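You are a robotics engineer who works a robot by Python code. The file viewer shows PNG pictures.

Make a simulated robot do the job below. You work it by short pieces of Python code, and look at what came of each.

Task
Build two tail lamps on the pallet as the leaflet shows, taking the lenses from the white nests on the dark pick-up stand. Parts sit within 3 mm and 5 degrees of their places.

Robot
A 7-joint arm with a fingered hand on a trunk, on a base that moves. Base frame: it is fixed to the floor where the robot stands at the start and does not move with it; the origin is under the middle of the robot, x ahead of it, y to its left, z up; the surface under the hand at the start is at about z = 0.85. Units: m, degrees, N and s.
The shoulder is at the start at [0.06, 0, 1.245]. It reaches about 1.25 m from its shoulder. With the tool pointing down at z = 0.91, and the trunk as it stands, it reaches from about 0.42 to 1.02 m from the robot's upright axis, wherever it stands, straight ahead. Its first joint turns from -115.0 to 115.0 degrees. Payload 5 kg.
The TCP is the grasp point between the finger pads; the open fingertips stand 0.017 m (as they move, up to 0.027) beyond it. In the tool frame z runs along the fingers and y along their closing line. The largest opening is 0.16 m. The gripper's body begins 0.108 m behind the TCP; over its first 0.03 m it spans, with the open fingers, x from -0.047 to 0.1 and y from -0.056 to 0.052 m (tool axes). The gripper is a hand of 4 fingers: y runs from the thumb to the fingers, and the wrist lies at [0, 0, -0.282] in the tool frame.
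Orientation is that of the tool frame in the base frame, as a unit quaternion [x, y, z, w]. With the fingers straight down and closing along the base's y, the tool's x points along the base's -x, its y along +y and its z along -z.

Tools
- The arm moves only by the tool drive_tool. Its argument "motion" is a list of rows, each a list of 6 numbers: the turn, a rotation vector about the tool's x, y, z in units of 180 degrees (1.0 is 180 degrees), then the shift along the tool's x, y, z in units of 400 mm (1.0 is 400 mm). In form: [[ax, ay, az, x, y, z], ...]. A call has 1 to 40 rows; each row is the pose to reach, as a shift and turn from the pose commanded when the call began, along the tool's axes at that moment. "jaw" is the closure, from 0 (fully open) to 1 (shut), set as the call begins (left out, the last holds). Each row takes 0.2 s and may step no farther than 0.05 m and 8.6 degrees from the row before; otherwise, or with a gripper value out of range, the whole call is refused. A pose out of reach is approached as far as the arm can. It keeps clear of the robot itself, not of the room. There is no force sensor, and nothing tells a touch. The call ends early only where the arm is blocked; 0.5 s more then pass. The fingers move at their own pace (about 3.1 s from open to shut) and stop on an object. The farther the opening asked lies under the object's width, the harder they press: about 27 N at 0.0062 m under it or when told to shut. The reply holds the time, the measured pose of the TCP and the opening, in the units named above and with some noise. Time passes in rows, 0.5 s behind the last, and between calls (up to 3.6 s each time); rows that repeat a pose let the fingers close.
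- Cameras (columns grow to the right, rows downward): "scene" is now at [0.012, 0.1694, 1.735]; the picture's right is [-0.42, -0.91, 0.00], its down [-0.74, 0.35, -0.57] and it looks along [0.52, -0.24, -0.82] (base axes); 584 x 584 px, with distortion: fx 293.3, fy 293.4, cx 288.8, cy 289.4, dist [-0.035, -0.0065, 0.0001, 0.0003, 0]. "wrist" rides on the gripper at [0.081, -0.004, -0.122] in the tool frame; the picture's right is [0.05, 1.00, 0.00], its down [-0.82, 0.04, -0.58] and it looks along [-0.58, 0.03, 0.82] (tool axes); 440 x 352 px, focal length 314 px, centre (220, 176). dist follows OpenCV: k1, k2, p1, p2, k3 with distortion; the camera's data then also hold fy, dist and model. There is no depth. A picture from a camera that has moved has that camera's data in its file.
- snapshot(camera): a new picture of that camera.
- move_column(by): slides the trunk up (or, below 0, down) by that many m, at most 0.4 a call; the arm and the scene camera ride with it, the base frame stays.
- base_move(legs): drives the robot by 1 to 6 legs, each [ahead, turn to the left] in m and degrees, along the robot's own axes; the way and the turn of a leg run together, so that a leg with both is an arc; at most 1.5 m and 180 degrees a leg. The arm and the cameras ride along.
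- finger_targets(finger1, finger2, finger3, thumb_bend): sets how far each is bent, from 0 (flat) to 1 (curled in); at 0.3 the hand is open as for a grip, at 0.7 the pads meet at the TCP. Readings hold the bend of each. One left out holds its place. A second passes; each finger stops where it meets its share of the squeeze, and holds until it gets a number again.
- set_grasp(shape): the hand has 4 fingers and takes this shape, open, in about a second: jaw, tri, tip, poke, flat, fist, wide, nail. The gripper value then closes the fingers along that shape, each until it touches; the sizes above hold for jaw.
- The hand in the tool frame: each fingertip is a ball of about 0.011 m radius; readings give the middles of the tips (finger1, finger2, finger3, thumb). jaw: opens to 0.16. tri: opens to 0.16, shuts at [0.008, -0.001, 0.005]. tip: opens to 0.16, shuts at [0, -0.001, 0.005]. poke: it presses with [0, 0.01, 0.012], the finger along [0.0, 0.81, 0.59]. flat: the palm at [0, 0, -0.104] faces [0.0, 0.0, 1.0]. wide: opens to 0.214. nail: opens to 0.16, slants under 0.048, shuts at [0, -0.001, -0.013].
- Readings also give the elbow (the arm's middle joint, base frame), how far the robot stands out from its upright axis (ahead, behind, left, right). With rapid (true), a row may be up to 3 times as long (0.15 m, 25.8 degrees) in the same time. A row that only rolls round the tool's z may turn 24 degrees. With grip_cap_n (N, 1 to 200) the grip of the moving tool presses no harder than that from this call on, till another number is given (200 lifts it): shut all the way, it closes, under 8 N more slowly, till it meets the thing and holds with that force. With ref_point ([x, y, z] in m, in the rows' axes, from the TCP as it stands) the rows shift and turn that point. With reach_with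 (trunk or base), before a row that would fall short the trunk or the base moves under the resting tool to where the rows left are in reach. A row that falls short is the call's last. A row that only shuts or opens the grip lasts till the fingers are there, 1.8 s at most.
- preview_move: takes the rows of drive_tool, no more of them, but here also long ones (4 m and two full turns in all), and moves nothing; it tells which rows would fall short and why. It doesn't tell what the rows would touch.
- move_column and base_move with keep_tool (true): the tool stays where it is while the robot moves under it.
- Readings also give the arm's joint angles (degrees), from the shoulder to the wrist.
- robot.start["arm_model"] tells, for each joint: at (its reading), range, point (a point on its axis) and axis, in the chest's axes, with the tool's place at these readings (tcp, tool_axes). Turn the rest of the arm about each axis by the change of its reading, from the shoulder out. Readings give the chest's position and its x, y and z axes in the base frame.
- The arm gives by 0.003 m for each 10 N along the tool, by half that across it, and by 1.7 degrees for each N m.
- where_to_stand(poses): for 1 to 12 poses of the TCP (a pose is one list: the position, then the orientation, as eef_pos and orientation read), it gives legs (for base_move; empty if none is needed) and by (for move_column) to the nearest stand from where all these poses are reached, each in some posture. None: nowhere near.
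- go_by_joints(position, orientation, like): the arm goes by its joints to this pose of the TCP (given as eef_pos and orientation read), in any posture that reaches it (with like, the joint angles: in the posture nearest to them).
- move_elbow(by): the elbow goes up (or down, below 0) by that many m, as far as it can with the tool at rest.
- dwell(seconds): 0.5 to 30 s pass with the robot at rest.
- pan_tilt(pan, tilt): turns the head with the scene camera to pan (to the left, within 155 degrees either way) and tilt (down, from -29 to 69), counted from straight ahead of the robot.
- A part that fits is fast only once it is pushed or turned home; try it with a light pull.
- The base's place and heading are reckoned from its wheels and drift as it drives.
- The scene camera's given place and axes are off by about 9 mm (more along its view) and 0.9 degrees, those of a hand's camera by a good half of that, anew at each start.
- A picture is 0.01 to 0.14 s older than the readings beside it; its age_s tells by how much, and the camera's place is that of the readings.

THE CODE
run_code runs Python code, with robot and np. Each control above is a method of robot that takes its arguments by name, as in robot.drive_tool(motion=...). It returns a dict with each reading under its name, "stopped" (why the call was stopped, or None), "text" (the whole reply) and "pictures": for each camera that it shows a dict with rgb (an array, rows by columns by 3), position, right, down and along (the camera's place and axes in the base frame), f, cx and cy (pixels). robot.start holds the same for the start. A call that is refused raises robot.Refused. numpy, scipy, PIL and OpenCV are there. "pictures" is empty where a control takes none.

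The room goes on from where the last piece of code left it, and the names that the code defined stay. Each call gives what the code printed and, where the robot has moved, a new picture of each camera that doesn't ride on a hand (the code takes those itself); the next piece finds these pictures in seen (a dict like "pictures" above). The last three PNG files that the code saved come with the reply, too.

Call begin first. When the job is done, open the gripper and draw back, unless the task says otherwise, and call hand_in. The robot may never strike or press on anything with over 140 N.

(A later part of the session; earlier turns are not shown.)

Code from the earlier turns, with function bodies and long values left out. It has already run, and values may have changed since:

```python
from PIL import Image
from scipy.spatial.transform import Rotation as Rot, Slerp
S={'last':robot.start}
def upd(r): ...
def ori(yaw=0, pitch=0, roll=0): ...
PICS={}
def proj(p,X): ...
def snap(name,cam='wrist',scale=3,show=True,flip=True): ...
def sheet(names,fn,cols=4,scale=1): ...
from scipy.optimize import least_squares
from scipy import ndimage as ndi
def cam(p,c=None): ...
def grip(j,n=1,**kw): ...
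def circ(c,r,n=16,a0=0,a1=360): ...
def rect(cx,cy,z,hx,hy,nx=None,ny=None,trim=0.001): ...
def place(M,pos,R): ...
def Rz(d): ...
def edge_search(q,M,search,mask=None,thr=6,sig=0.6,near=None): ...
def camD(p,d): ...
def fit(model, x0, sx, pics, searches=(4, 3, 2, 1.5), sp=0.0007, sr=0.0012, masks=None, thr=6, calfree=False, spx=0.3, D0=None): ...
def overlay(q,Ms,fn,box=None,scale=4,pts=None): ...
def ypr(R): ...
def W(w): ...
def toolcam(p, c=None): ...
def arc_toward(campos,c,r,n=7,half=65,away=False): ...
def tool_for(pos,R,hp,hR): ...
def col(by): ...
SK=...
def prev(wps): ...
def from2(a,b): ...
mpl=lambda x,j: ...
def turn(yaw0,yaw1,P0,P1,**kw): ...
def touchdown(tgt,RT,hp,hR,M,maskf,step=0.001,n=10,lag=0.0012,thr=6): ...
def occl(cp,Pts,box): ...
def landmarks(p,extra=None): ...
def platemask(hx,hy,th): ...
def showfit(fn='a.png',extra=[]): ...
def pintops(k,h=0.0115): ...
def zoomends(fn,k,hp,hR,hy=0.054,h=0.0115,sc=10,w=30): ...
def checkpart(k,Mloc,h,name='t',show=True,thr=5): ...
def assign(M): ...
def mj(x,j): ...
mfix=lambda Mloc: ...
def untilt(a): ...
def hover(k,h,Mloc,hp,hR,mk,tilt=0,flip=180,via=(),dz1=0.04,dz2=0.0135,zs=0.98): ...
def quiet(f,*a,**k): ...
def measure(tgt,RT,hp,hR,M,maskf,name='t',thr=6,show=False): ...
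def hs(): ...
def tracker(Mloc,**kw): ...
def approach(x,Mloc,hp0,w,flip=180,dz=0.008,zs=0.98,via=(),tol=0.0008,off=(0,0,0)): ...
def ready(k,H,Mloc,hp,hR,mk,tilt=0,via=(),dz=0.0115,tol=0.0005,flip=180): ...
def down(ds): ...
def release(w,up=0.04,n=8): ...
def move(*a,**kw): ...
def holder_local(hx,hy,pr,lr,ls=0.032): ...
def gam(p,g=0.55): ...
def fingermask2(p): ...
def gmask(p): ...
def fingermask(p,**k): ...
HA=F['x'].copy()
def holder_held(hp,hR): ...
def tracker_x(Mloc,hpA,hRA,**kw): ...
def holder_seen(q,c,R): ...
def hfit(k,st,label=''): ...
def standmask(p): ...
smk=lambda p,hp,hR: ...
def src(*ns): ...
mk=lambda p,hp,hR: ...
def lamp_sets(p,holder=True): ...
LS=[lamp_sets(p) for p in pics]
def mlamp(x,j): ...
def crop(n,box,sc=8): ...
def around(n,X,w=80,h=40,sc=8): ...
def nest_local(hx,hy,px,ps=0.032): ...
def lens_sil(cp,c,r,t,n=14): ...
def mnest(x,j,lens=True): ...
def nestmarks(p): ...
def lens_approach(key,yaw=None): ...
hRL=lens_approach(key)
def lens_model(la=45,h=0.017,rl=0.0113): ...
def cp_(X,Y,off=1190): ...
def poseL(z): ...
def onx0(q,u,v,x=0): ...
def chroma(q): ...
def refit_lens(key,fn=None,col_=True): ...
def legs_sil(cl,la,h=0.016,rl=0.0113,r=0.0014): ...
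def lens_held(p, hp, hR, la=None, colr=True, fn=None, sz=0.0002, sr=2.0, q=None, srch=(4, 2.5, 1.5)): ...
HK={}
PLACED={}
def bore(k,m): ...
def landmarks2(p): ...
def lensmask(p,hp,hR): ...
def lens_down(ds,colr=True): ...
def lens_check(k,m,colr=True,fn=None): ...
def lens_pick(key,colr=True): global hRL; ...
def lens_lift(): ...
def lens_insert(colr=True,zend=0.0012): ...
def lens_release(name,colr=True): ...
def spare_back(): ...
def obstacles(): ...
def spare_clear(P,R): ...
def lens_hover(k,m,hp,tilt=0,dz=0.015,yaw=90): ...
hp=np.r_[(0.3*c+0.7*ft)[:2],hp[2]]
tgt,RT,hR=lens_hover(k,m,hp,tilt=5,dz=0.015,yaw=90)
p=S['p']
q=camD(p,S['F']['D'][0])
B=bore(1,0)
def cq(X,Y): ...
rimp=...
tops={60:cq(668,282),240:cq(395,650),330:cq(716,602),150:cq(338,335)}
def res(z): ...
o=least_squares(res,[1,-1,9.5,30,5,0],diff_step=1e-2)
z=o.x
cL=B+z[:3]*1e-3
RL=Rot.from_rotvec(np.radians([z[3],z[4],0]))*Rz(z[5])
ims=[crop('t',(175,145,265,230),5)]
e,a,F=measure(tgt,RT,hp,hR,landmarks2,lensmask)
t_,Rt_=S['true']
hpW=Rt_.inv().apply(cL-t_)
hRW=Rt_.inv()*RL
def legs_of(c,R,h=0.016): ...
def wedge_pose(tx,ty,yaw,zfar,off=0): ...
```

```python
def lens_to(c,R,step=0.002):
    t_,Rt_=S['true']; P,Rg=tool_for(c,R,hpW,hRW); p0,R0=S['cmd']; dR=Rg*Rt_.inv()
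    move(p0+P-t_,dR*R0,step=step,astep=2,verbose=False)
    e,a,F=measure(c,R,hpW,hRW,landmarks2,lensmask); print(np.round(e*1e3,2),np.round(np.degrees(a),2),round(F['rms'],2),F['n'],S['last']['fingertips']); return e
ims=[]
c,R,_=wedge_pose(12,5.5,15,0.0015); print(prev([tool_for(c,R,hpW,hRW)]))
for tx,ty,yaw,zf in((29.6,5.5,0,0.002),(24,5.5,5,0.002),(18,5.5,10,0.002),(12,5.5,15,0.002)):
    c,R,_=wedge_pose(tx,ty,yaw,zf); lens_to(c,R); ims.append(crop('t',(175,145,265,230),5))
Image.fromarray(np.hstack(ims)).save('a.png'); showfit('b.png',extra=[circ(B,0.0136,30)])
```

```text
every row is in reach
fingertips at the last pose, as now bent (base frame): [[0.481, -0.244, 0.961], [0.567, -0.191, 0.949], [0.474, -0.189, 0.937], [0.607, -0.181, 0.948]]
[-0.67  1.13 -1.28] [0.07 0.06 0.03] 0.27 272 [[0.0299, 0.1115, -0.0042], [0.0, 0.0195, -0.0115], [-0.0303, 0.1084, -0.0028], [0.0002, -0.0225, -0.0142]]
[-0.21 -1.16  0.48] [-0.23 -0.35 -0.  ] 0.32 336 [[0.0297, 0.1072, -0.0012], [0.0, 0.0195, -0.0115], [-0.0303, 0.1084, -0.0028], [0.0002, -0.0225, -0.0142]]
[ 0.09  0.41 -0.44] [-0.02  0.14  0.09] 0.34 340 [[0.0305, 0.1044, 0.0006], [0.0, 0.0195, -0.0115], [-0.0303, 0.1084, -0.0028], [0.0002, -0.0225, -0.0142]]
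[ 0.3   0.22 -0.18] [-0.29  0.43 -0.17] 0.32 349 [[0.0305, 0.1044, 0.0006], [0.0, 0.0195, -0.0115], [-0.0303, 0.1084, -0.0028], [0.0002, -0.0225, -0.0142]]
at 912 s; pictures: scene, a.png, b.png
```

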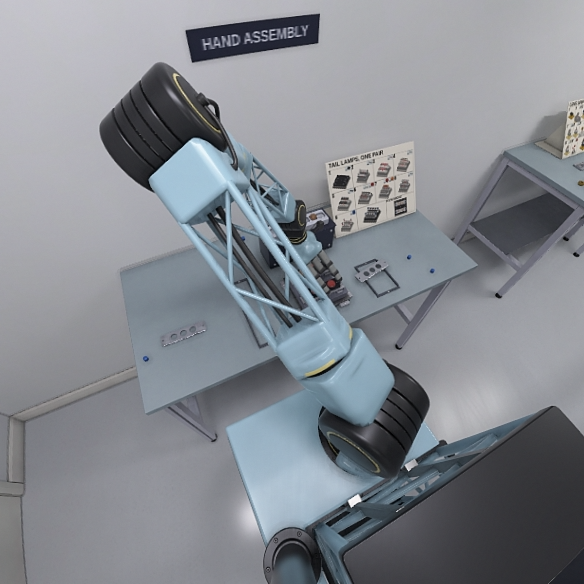

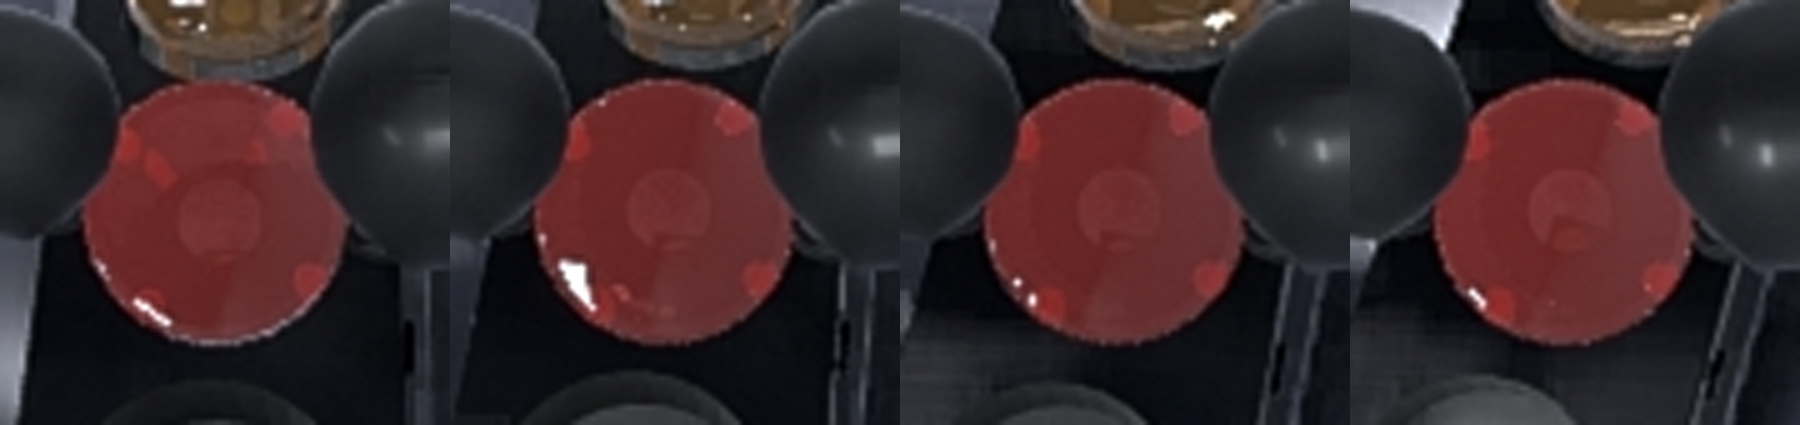

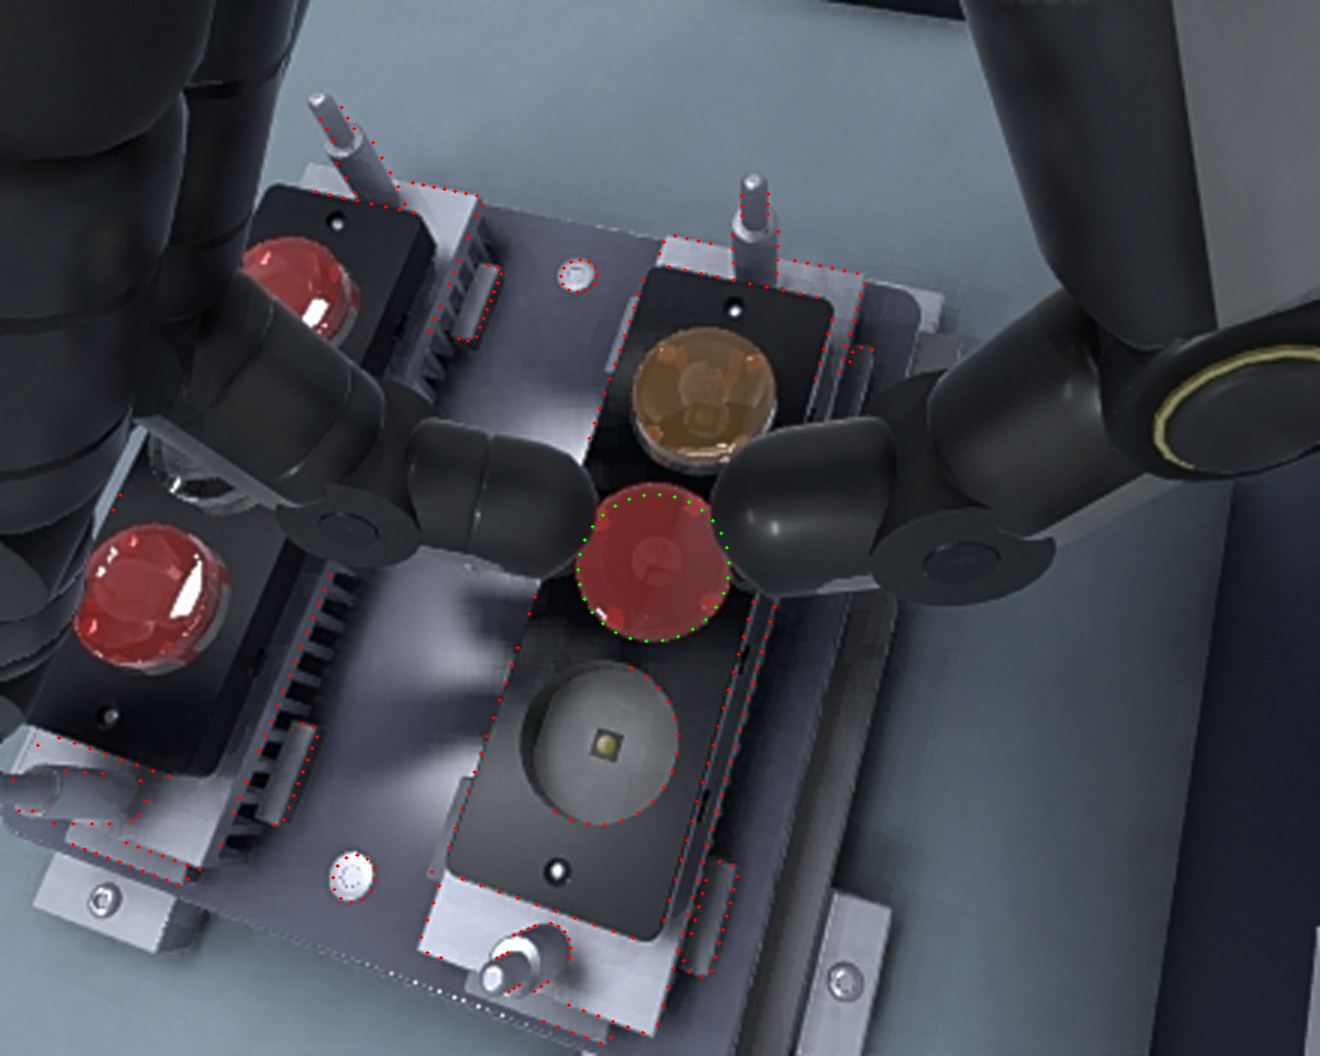

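```python
def fit_facing(p,hpW,hRW,inner):
    q=toolcam(p); M=circ((0,0,0),0.0129,48); qc=chroma(q); m_=gmask(p); zz=np.zeros(5)
    def po(zz): return hpW+zz[:3]*1e-3, Rot.from_rotvec(np.radians([zz[3],zz[4],0]))*hRW
    for srch in(3,1.5):
        e,nr,ok,_=edge_search(qc,place(M,*po(zz)),srch,m_,4)
        def res(zz):
            c,R=po(zz); o=((proj(q,place(M,c,R)[ok,:3])-e[ok])*nr[ok]).sum(1)
            return np.r_[o,3*(proj(q,R.apply([0,0,-0.015])+c)[0]-inner),zz[:3]/1.0]
        zz=least_squares(res,zz,diff_step=1e-2,x_scale=1.0,method='lm').x
    print('change',np.round(zz,2)); return po(zz)
def inner_circle(p,guess):
    q=dict(toolcam(p)); g=p['rgb'][...,1].astype(np.float32); q['rgb']=np.repeat(np.clip((g-g[int(guess[1]),int(guess[0])])*6+128,0,255)[...,None],3,2).astype(np.uint8)
    im=ndi.gaussian_filter(q['rgb'][...,0].astype(np.float32),0.7); best=None; th=np.linspace(0,2*np.pi,40,endpoint=False)
    for dx in np.arange(-4,4.01,.25):
        for dy in np.arange(-4,4.01,.25):
            f=lambda r: ndi.map_coordinates(im,[guess[1]+dy-.5+r*np.sin(th),guess[0]+dx-.5+r*np.cos(th)],order=1)
            s_=np.median(f(7.3)-f(9.2))
            if best is None or s_>best[0]: best=(s_,guess+np.array([dx,dy]))
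    return best[1]
ic=inner_circle(S['p'],np.array([440-218.8,352-186.8])); print(440-ic[0],352-ic[1])
hpW,hRW=fit_facing(S['p'],hpW,hRW,ic)
t_,Rt_=S['true']; c=t_+Rt_.apply(hpW); R=Rt_*hRW; print(np.round((c-B)*1e3,1),np.round(np.degrees(R.apply([0,0,1.])),1)); L=(legs_of(c,R)-B)*1e3; print(np.round(L,1),np.round(np.hypot(L[:,0],L[:,1]),1))
for tx,ty,yaw,zf in((12,5.5,15,.001),(12,5.5,15,-.002),(12,7,18,-.002),(14,7,18,-.002)):
    c,R,rr=wedge_pose(tx,ty,yaw,zf); P,Rg=tool_for(c,R,hpW,hRW); print(tx,ty,yaw,np.round((c-B)*1e3,1),'r',round(rr,2),'clear',spare_clear(P,Rg),ypr(Rg))
overlay(toolcam(S['p']),[place(lens_model(60,0.016),hpW,hRW)],'a.png',box=(175,145,265,230),scale=11)
```

```text
218.3 186.55
change [ 0.34 -0.15  0.17 -0.08 -5.08]
[ 2.7 -2.7 15.1] [  9.9 -14.6  54.5]
[[  3.9  11.7   1.9]
 [-10.5   4.8   2.7]
 [ -4.1  -9.   -2.2]
 [ 10.3  -2.1  -2.9]] [12.3 11.5  9.9 10.5]
12 5.5 15 [ 2.1 -2.5 14.4] r 11.43 clear [ 4.2 -0.9] [106.2  -22.63   4.67]
12 5.5 15 [ 1.8 -2.2 11.4] r 11.73 clear [ 2.9 -2.8] [106.2  -22.63   4.67]
12 7 18 [ 2.2 -2.  11.1] r 11.8 clear [-0.2 -1.3] [109.97 -22.58   6.28]
14 7 18 [ 2.3 -2.3 10.7] r 11.88 clear [-1.5 -0.7] [109.83 -20.59   6.22]
at 912 s; pictures: a.png
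```

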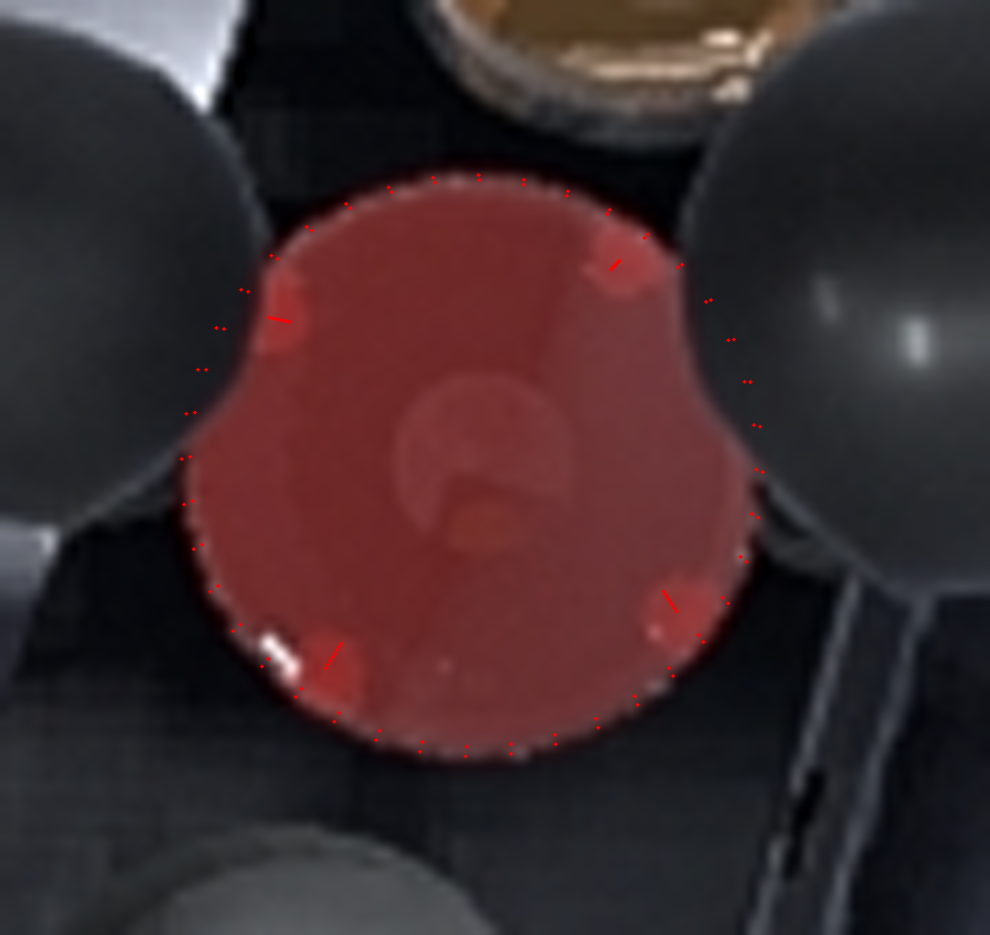

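```python
def refit_lamps(pics,masks=None,apply=True):
    global LS
    LS=[lamp_sets(p) for p in pics]
    for j,p in enumerate(pics):
        cp=cam(p)['position']
        for k_ in(1,-1):
            o=[rect(0,0,0,HA[4],HA[5],10,36,0.004)]+[arc_toward(cp-HK[k_][0],(0,m_*.032,0),0.0136,16,100) for m_ in(-1,0,1) if (k_,m_) not in PLACED]
            LS[j][k_,'h']=np.vstack(o) if k_ not in S['bez'] else np.zeros((0,6))
    def mod(x,j):
        o=[LS[j]['pal']]
        for i,k_ in enumerate((1,-1)):
            d=x[3*i:3*i+3]; dp=np.array([d[0],d[1],0])
            o+=[place(LS[j][k_,'s'],SK[k_][0]+dp,SK[k_][1]*Rz(d[2]))]
            if len(LS[j][k_,'h']): o+=[place(LS[j][k_,'h'],HK[k_][0]+dp,HK[k_][1]*Rz(d[2]))]
        return np.vstack(o)
    F=fit(mod,np.zeros(6),[.001,.001,.7]*2,pics,sp=0.002,sr=0.002,masks=masks or [gmask(p) for p in pics],thr=5,searches=(5,3,2,1.5))
    print(np.round(F['x'].reshape(2,3)*[1e3,1e3,1],2).tolist(),np.round(F['sd'].reshape(2,3)*[1e3,1e3,1],2).tolist(),round(F['rms'],3),F['n'])
    if apply:
        for i,k_ in enumerate((1,-1)):
            d=F['x'][3*i:3*i+3]; dp=np.array([d[0],d[1],0]); SK[k_]=(SK[k_][0]+dp,SK[k_][1]*Rz(d[2])); HK[k_]=(HK[k_][0]+dp,HK[k_][1]*Rz(d[2]))
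    return F
p=S['p']; F=refit_lamps([p],[gmask(p)|lensmask(p,hpW,hRW)]); B=bore(1,0)
def legs_now():
    t_,Rt_=S['true']; c=t_+Rt_.apply(hpW); R=Rt_*hRW; L=(legs_of(c,R)-B)*1e3; print('  legs r',np.round(np.hypot(L[:,0],L[:,1]),1),'z',np.round(L[:,2],1),'tilt',np.round(np.degrees(np.arccos(R.apply([0,0,1.])[2])),1))
measure(c,R,hpW,hRW,landmarks2,lensmask); legs_now()
c,R,_=wedge_pose(12,5.5,15,0.0015); lens_to(c,R); legs_now()
ic=inner_circle(S['p'],ic); hpW,hRW=fit_facing(S['p'],hpW,hRW,ic); legs_now()
showfit('b.png',extra=[circ(B,0.0136,30)])
```

```text
[[1.07, -0.34, -0.08], [-0.88, 0.3, -0.35]] [[0.06, 0.06, 0.04], [0.05, 0.06, 0.05]] 0.191 383
  legs r [12.2 11.5 10.  10.5] z [ 1.7  2.5 -2.5 -3.3] tilt 18.3
[-0.33  0.32  0.8 ] [-0.04 -0.1   0.28] 0.2 376 [[0.0305, 0.1044, 0.0006], [0.0, 0.0195, -0.0115], [-0.0303, 0.1084, -0.0028], [0.0002, -0.0225, -0.0142]]
  legs r [11.6 11.8 10.9 10.4] z [ 1.4  2.3 -1.3 -2.1] tilt 13.1
change [-0.19  0.    0.27 -0.04  0.04]
  legs r [11.6 11.8 10.9 10.3] z [ 1.1  2.  -1.6 -2.4] tilt 13.1
at 913 s; pictures: scene, b.png
```

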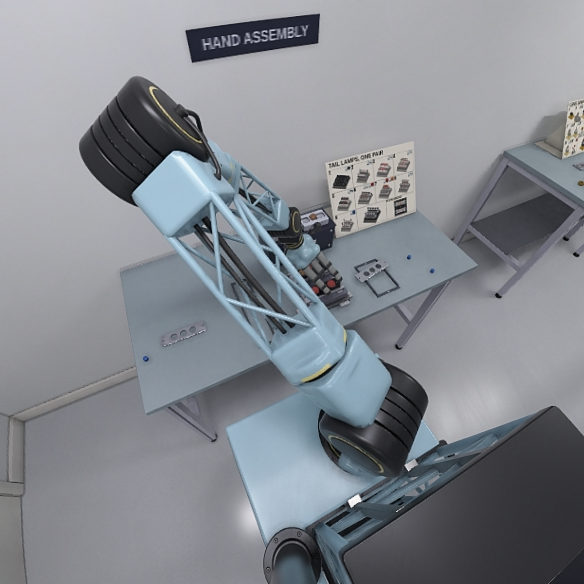

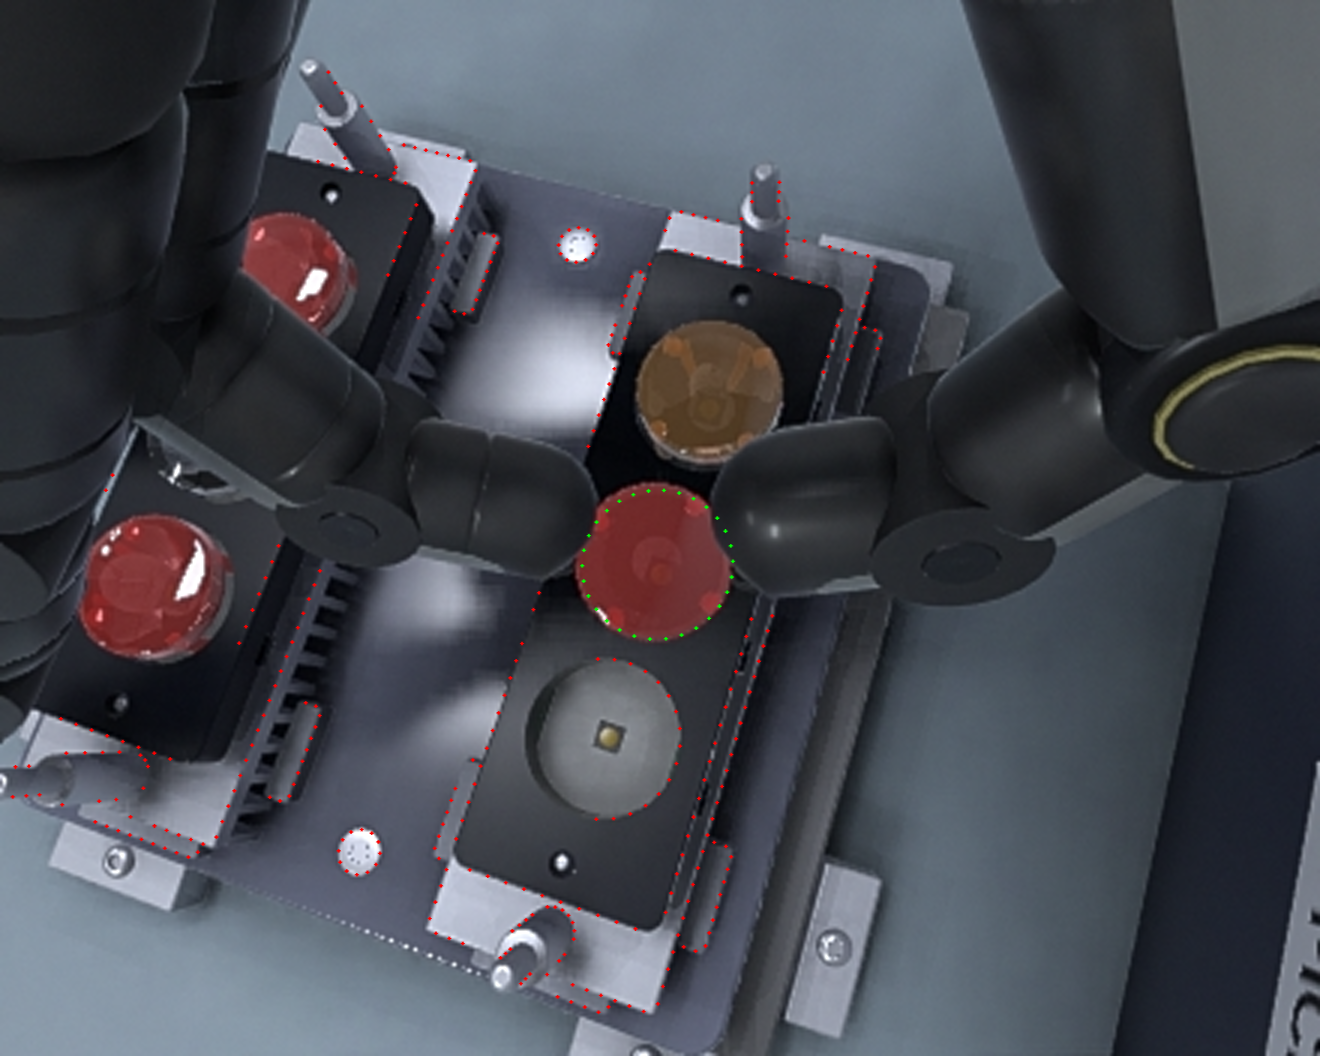

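```python
ims=[]
for d in (-0.0015,-0.0015,-0.001):
    col(d); S['col']+=d; measure(c,R,hpW,hRW,landmarks2,lensmask)
    ic=inner_circle(S['p'],ic); hpW,hRW=fit_facing(S['p'],hpW,hRW,ic); legs_now(); print(S['last']['fingertips']); ims.append(crop('t',(175,145,265,230),6))
Image.fromarray(np.hstack(ims)).save('a.png'); showfit('b.png',extra=[circ(B,0.0136,30)])
```

```text
change [-0.26 -0.03  0.29 -0.13  1.26]
  legs r [11.5 12.  11.1 10.2] z [-1.1 -0.1 -3.2 -4.3] tilt 12.1
[[0.0305, 0.1044, 0.0006], [0.0, 0.0195, -0.0115], [-0.0298, 0.1093, -0.0019], [0.0002, -0.0225, -0.0142]]
change [ 0.01  0.08  0.14  0.31 -0.86]
  legs r [11.3 12.2 11.3 10. ] z [-2.5 -1.6 -5.  -5.9] tilt 12.8
[[0.0305, 0.1044, 0.0006], [0.0, 0.0195, -0.0115], [-0.0298, 0.1093, -0.0019], [0.0002, -0.0225, -0.0142]]
change [-0.07 -0.05  0.07 -0.19  1.11]
  legs r [11.2 12.1 11.4 10.1] z [-3.9 -2.9 -6.  -7. ] tilt 11.9
[[0.0305, 0.1044, 0.0006], [0.0, 0.0195, -0.0115], [-0.0298, 0.1093, -0.0019], [0.0002, -0.0225, -0.0142]]
at 915 s; pictures: scene, a.png, b.png
```

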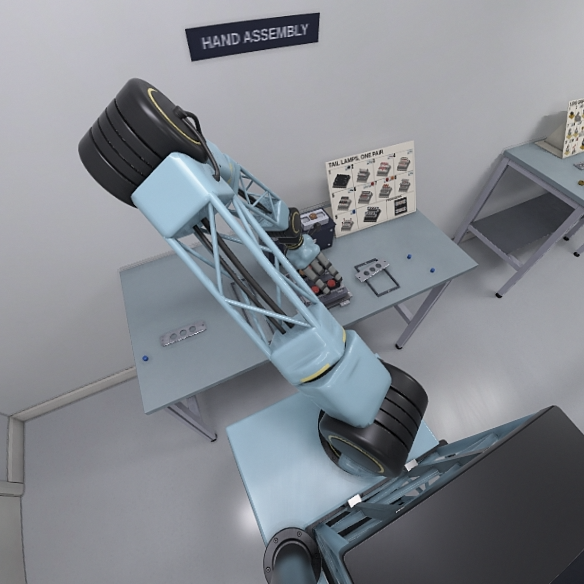

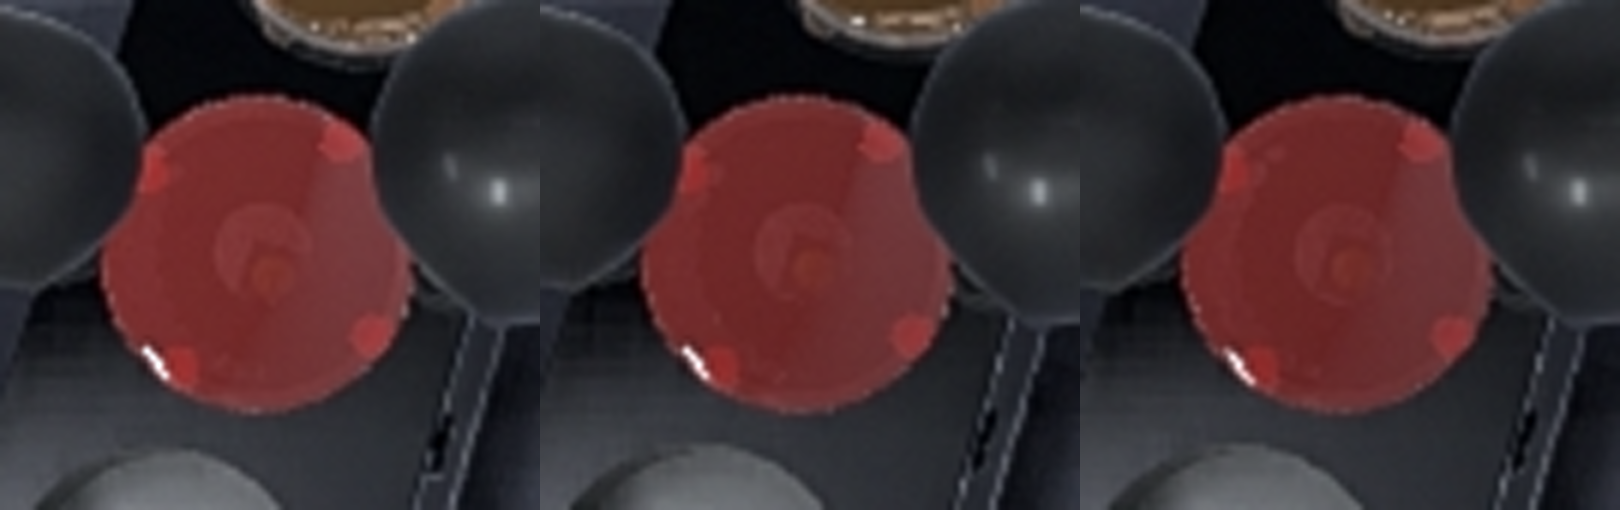

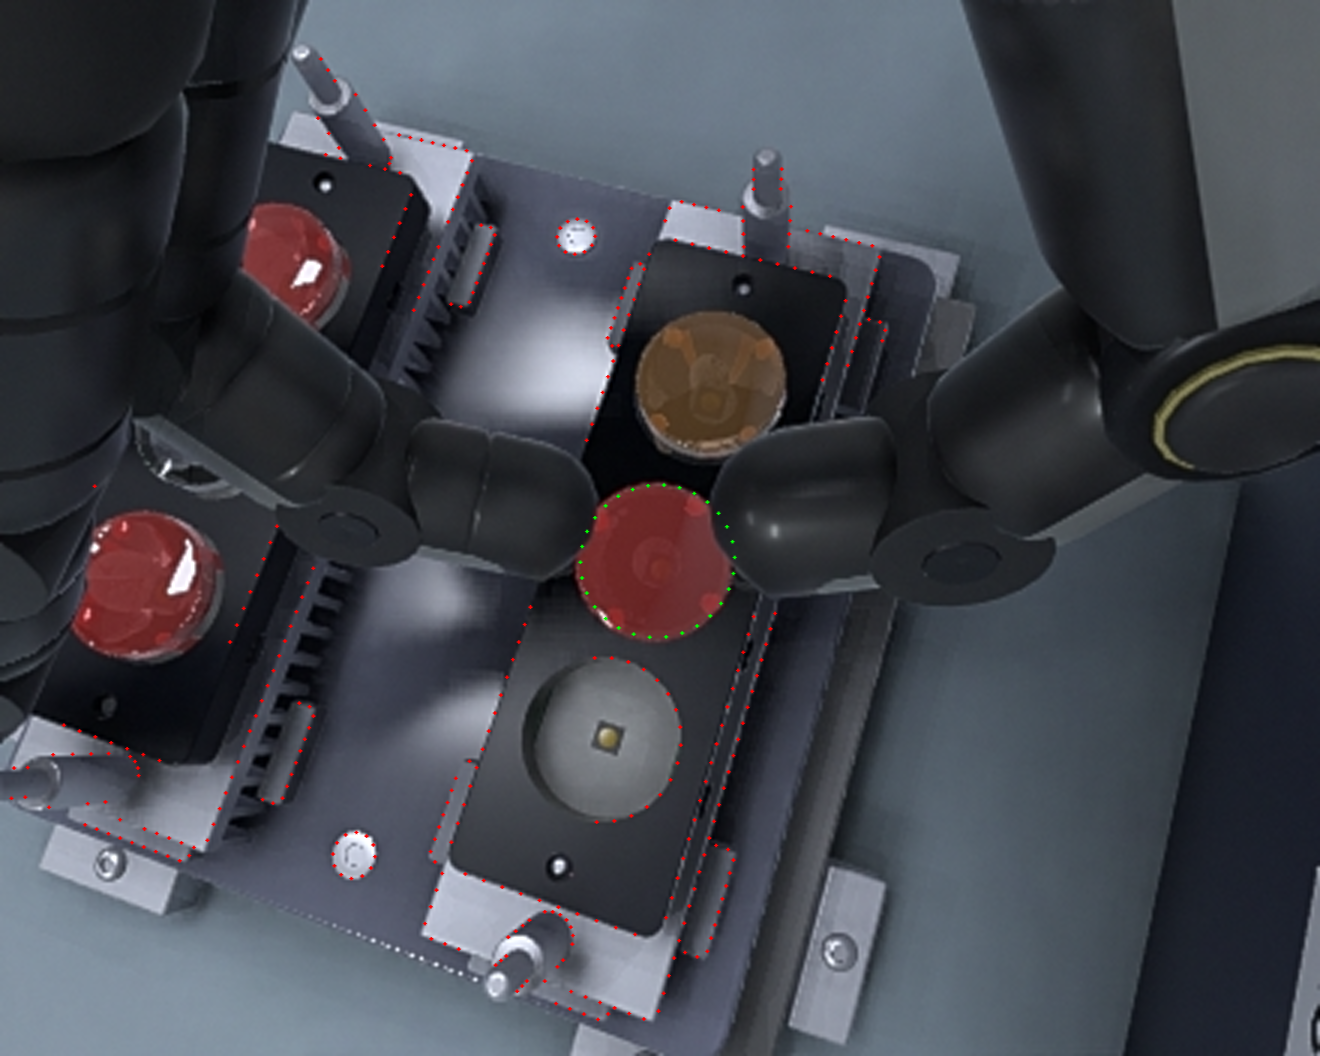

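```python
r=grip(W(0.036),6); print(r['width'],r['shape'],r['fingertips']); snap('rel',show=False)
col(-S['col']); S['col']=0
move(S['cmd'][0]+[0,0,0.025],step=0.008,hold=1)
PLACED[1,0]='red'
move([0.55,-0.19,0.995],ori(90),step=0.02,hold=1,jaw=W(0.10)); p=snap('w0')
Image.fromarray(crop('rel',(165,140,275,235),8)).save('a.png')
F=refit_lamps([p],apply=False)
```

```text
0.0357 nail [[0.03, 0.1225, -0.0131], [-0.0002, 0.0287, -0.0121], [-0.0298, 0.1231, -0.0133], [-0.0004, -0.0306, -0.0138]]
t=919.3 pos=[0.5879, -0.1908, 0.9713] yaw/pitch/roll=[106.4, -22.8, 4.5] w=0.0357 stopped=None j=[-33.4, 47.0, -51.8, 124.6, -143.1, -20.7, -56.0] err mm [ 0.6 -0.2  2.9]
t=920.7 pos=[0.5476, -0.189, 0.997] yaw/pitch/roll=[89.9, 0.0, -0.2] w=0.0969 stopped=None j=[-15.9, 36.3, -44.9, 124.6, -135.3, -36.5, -61.4] err mm [-2.4  1.   2. ]
[[-0.48, -0.29, -0.07], [0.88, -0.52, 0.31]] [[0.05, 0.08, 0.05], [0.06, 0.09, 0.05]] 0.154 444
at 921 s; pictures: scene, w0.png, a.png
```

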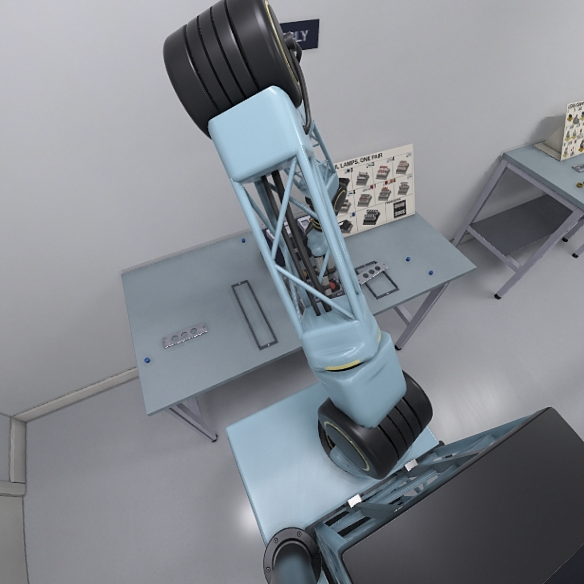

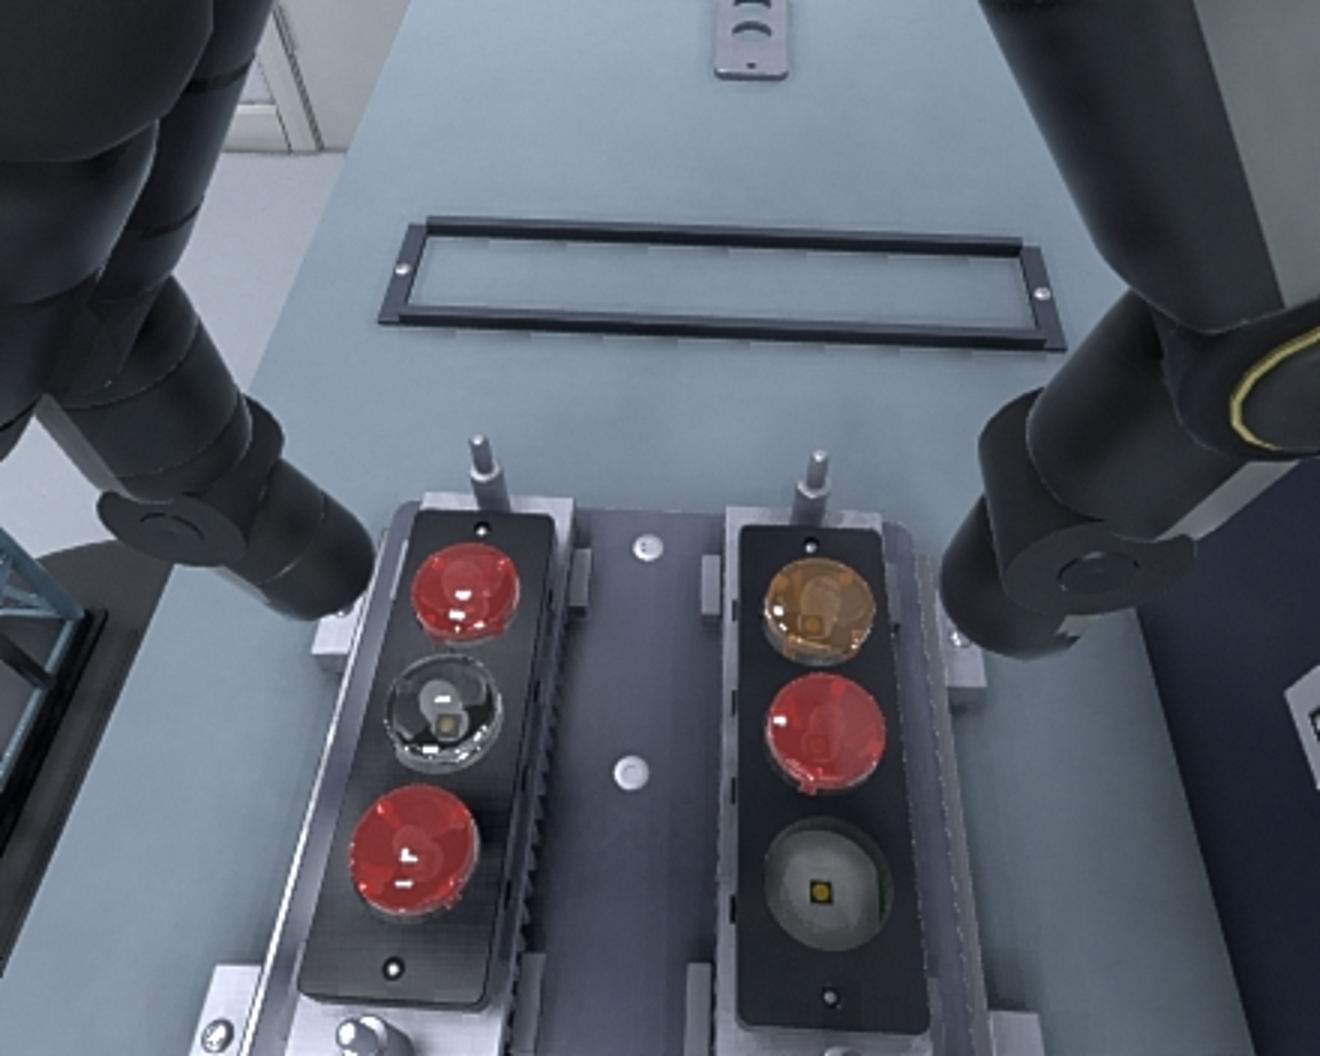

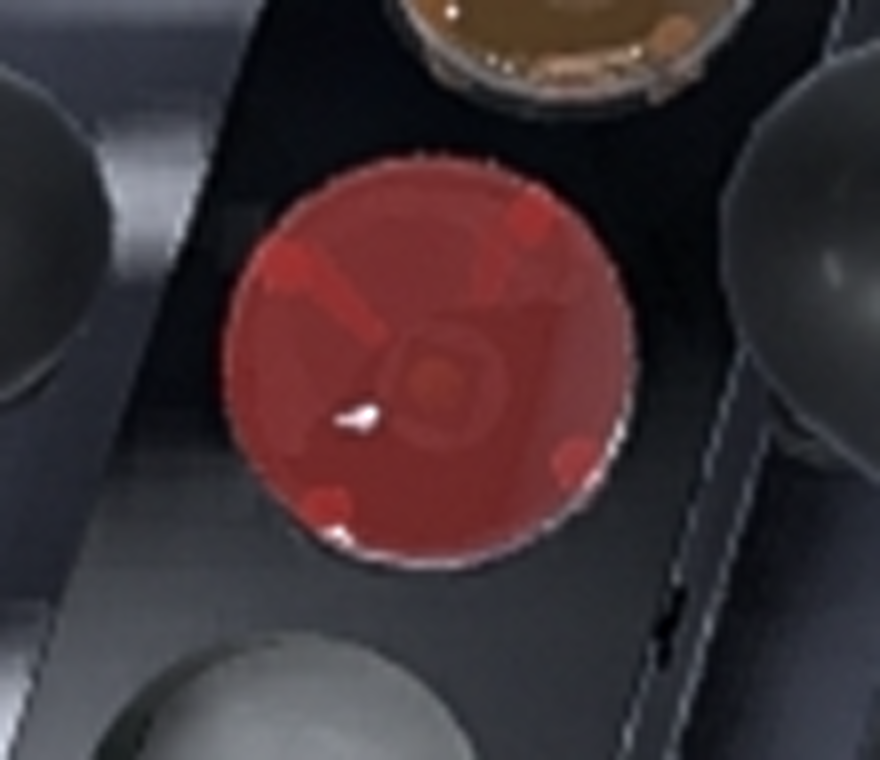

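```python
V=[('w1',[0.575,-0.215,1.0],ori(60)),('w2',[0.555,-0.19,1.02],ori(15)),]
for n,P,R in V:
    move(P,R,step=0.03,hold=2,jaw=0); snap(n,show=False)
pics=[PICS[n] for n in('w0','w1','w2')]
F=refit_lamps(pics); FR=F
def lens_multi(pics,F,k,m):
    colr=PLACED[k,m]!='clear'; c0=bore(k,m)+[0,0,0.0065]; qs=[camD(p,F['D'][j]) for j,p in enumerate(pics)]; qs=[chroma(q) if colr else q for q in qs]; zz=np.zeros(5)
    Ms=[lens_sil(q['position']-c0,np.zeros(3),0.0129,0.0039,20) for q in qs]; ms=[gmask(p) for p in pics]
    def po(zz): return c0+zz[:3]*1e-3,Rot.from_rotvec(np.radians([zz[3],zz[4],0]))
    for srch in(3,2,1.5):
        E=[edge_search(q,place(M,*po(zz)),srch,m_,4) for q,M,m_ in zip(qs,Ms,ms)]
        def res(zz):
            o=np.concatenate([((proj(q,place(M,*po(zz))[ok,:3])-e[ok])*nr[ok]).sum(1)/.3 for q,M,(e,nr,ok,_) in zip(qs,Ms,E)])
            return np.r_[np.sign(o)*np.sqrt(np.log1p(o*o)),zz/[2,2,3,6,6]]
        o=least_squares(res,zz,method='lm'); zz=o.x
    print(k,m,PLACED[k,m],'xyz',np.round(zz[:3],2),'tilt',np.round(zz[3:],1),len(o.fun)-5)
for (k_,m_) in PLACED: lens_multi(pics,F,k_,m_)
sheet(['w1','w2'],'a.png',cols=2,scale=2)
```

```text
t=922.2 pos=[0.5743, -0.2152, 1.004] yaw/pitch/roll=[59.8, -0.0, 0.0] w=0.1598 stopped=None j=[-18.4, 41.8, -52.0, 119.6, -130.2, -43.5, -35.7] err mm [-0.7 -0.2  4. ]
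t=924.0 pos=[0.555, -0.1907, 1.0219] yaw/pitch/roll=[14.9, 0.2, -0.1] w=0.1598 stopped=None j=[-28.6, 44.6, -63.2, 123.4, -123.6, -48.9, 4.5] err mm [ 0.  -0.7  1.9]
[[-0.46, -0.13, 0.01], [0.68, -0.42, 0.27]] [[0.03, 0.04, 0.03], [0.03, 0.05, 0.03]] 0.161 1359
-1 1 red xyz [ 0.28 -0.43  0.72] tilt [-0.2 -0.1] 116
-1 0 clear xyz [0.56 0.04 2.08] tilt [-3.4 -0.3] 113
-1 -1 red xyz [0.62 0.86 1.54] tilt [-8.9  1.9] 101
1 1 amber xyz [0.54 0.15 0.95] tilt [-1.4 -1.2] 113
1 0 red xyz [ 0.69 -0.11  0.89] tilt [2.  1.7] 115
at 924 s; pictures: scene, a.png
```

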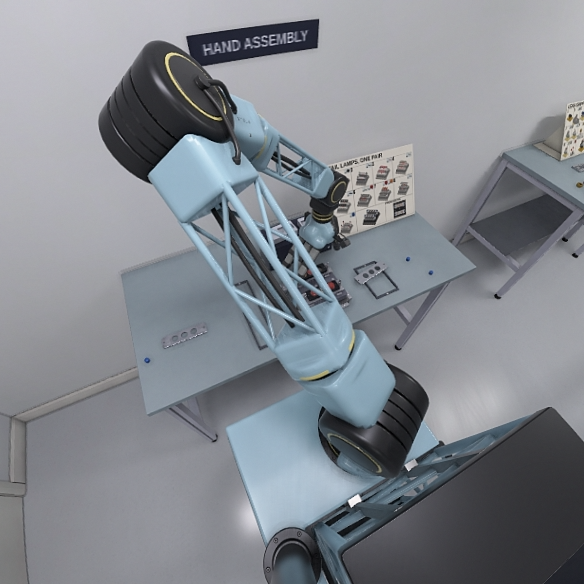

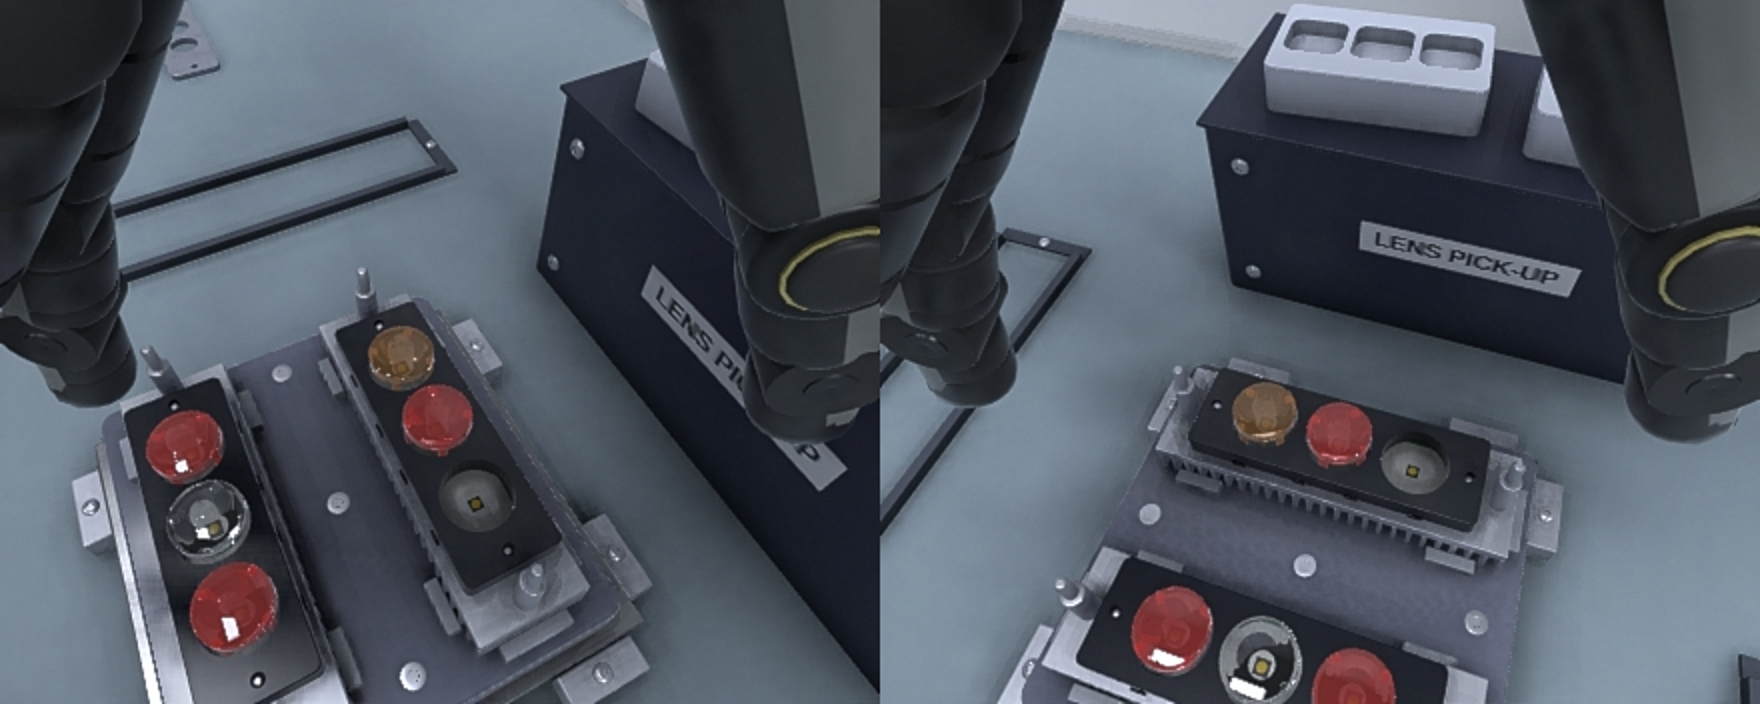

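```python
move([0.56,-0.2,1.04],ori(60),step=0.03)
key=(1,1); hp=lens_pick(key); print(hp)
```

```text
t=925.5 pos=[0.5578, -0.1999, 1.0423] yaw/pitch/roll=[60.3, 0.1, -0.1] w=0.1598 stopped=None j=[-23.2, 37.4, -56.4, 122.0, -134.1, -45.1, -33.2] err mm [-2.2  0.1  2.3]
t=930.5 pos=[0.7531, -0.2861, 1.0236] yaw/pitch/roll=[89.7, 0.2, 0.0] w=0.0261 stopped=None j=[-5.9, 52.6, -45.2, 87.8, -137.9, -57.7, -51.0] err mm [-1.   0.3  4.3]
 servo 0 [-2.91  1.24 23.61] [ 0.44  0.03 -0.08] end 3.18 0.14 186
 servo 1 [ 0.04 -0.96 12.76] [ 0.35 -0.05 -0.11] end 0.96 0.13 185
 dpos [-0.13  0.04 -0.  ] drot [-0.  0. -0.] rms 0.191 38 / 40
 servo 0 [ 0.14 -1.   12.77] [ 0.35 -0.07 -0.11] end 1.01 0.14 185
 servo 2 [0.6  0.01 4.08] [ 0.33  0.07 -0.14] end 0.63 0.14 183
 servo 0 [0.6  0.01 4.1 ] [ 0.32  0.07 -0.14] end 0.63 0.15 179
 servo 7 [ 0.13 -0.44 -0.7 ] [0.32 0.   0.38] end 0.48 0.15 183
0.0169 [-0.0003  0.0178 -0.0122  0.0003 -0.0231 -0.0146]
[ 0.17 -0.53 -0.06]
0.0168
0.0168
[-0.00052479 -0.0016     -0.00405508]
at 939 s; pictures: scene, a.png
```

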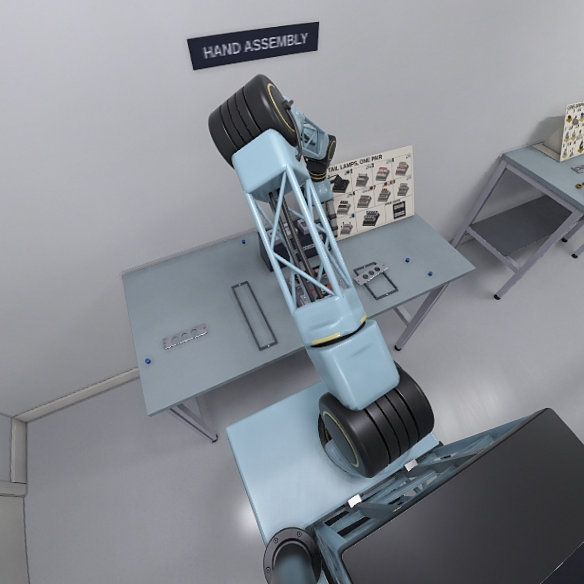

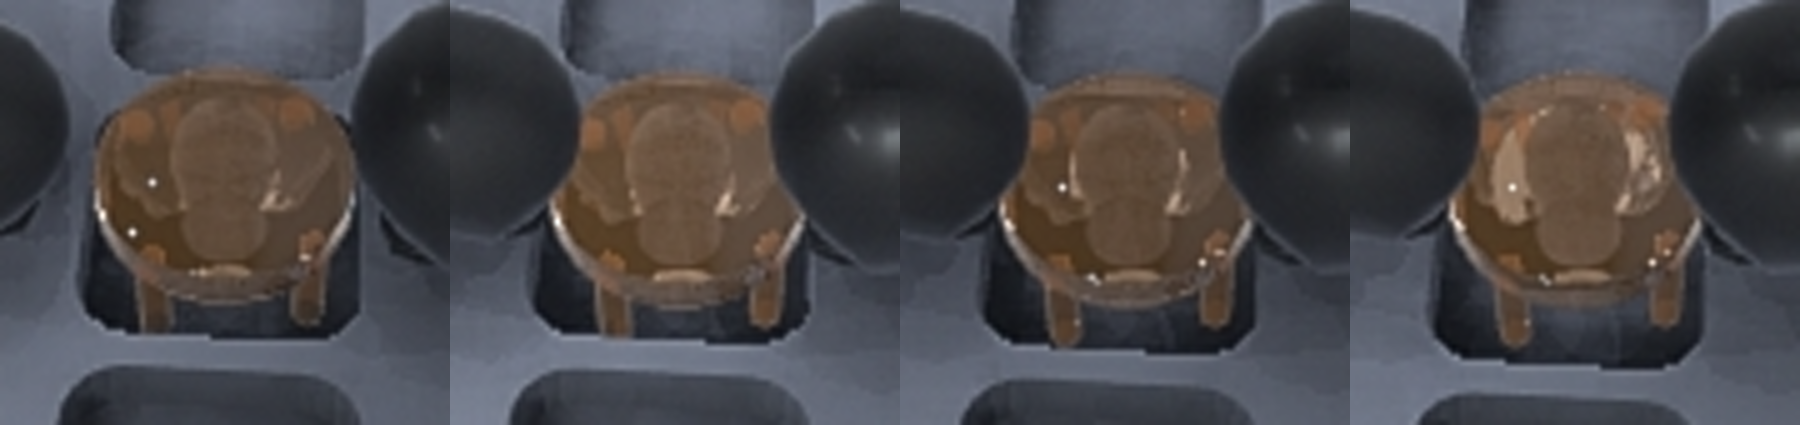

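```python
for i in range(4):
    r=upd(robot.finger_targets(finger1=0.0,finger3=0.0)); print(r['bend'],r['fingertips'])
    if min(r['fingertips'][0][1],r['fingertips'][2][1])>0.1105: break
p=snap('t',show=False); c,R,la=lens_held(p,hp,hRL,fn='a.png')
k,m=1,-1
for yaw in(74,82,90,98,106):
    o=[]
    for tilt in(3,4,5,6):
        Rg=Rot.from_euler('y',tilt,degrees=True)*ori(yaw); P=bore(k,m)+[0,0,0.0105]-Rg.apply(hp); o.append(spare_clear(P,Rg))
    print(yaw,o)
```

```text
[0.09, 0.72, 0.14, 0.55] [[0.0304, 0.1152, -0.0069], [-0.0003, 0.0178, -0.0122], [-0.0294, 0.1114, -0.0031], [0.0003, -0.0231, -0.0146]]
lens in hand [-0.47 -1.95 -3.91] lean [ 0.2 -0.1] foot [-0.52 -1.92 12.09] la 54
74 [array([12.2, -3. ]), array([13.6, -1.3]), array([14.9,  0.4]), array([16.1,  2.1])]
82 [array([12.1,  2.5]), array([13.8,  3.6]), array([15.5,  4.9]), array([17.2,  6.3])]
90 [array([8.2, 4.2]), array([9.3, 5.4]), array([10.2,  6.6]), array([11.2,  8. ])]
98 [array([6.3, 6.7]), array([7.2, 8.4]), array([ 8.3, 10.1]), array([ 9.3, 11.7])]
106 [array([12.4,  6.6]), array([13.1,  7.9]), array([13.9,  9.3]), array([14.7, 10.6])]
at 940 s; pictures: scene, a.png
```

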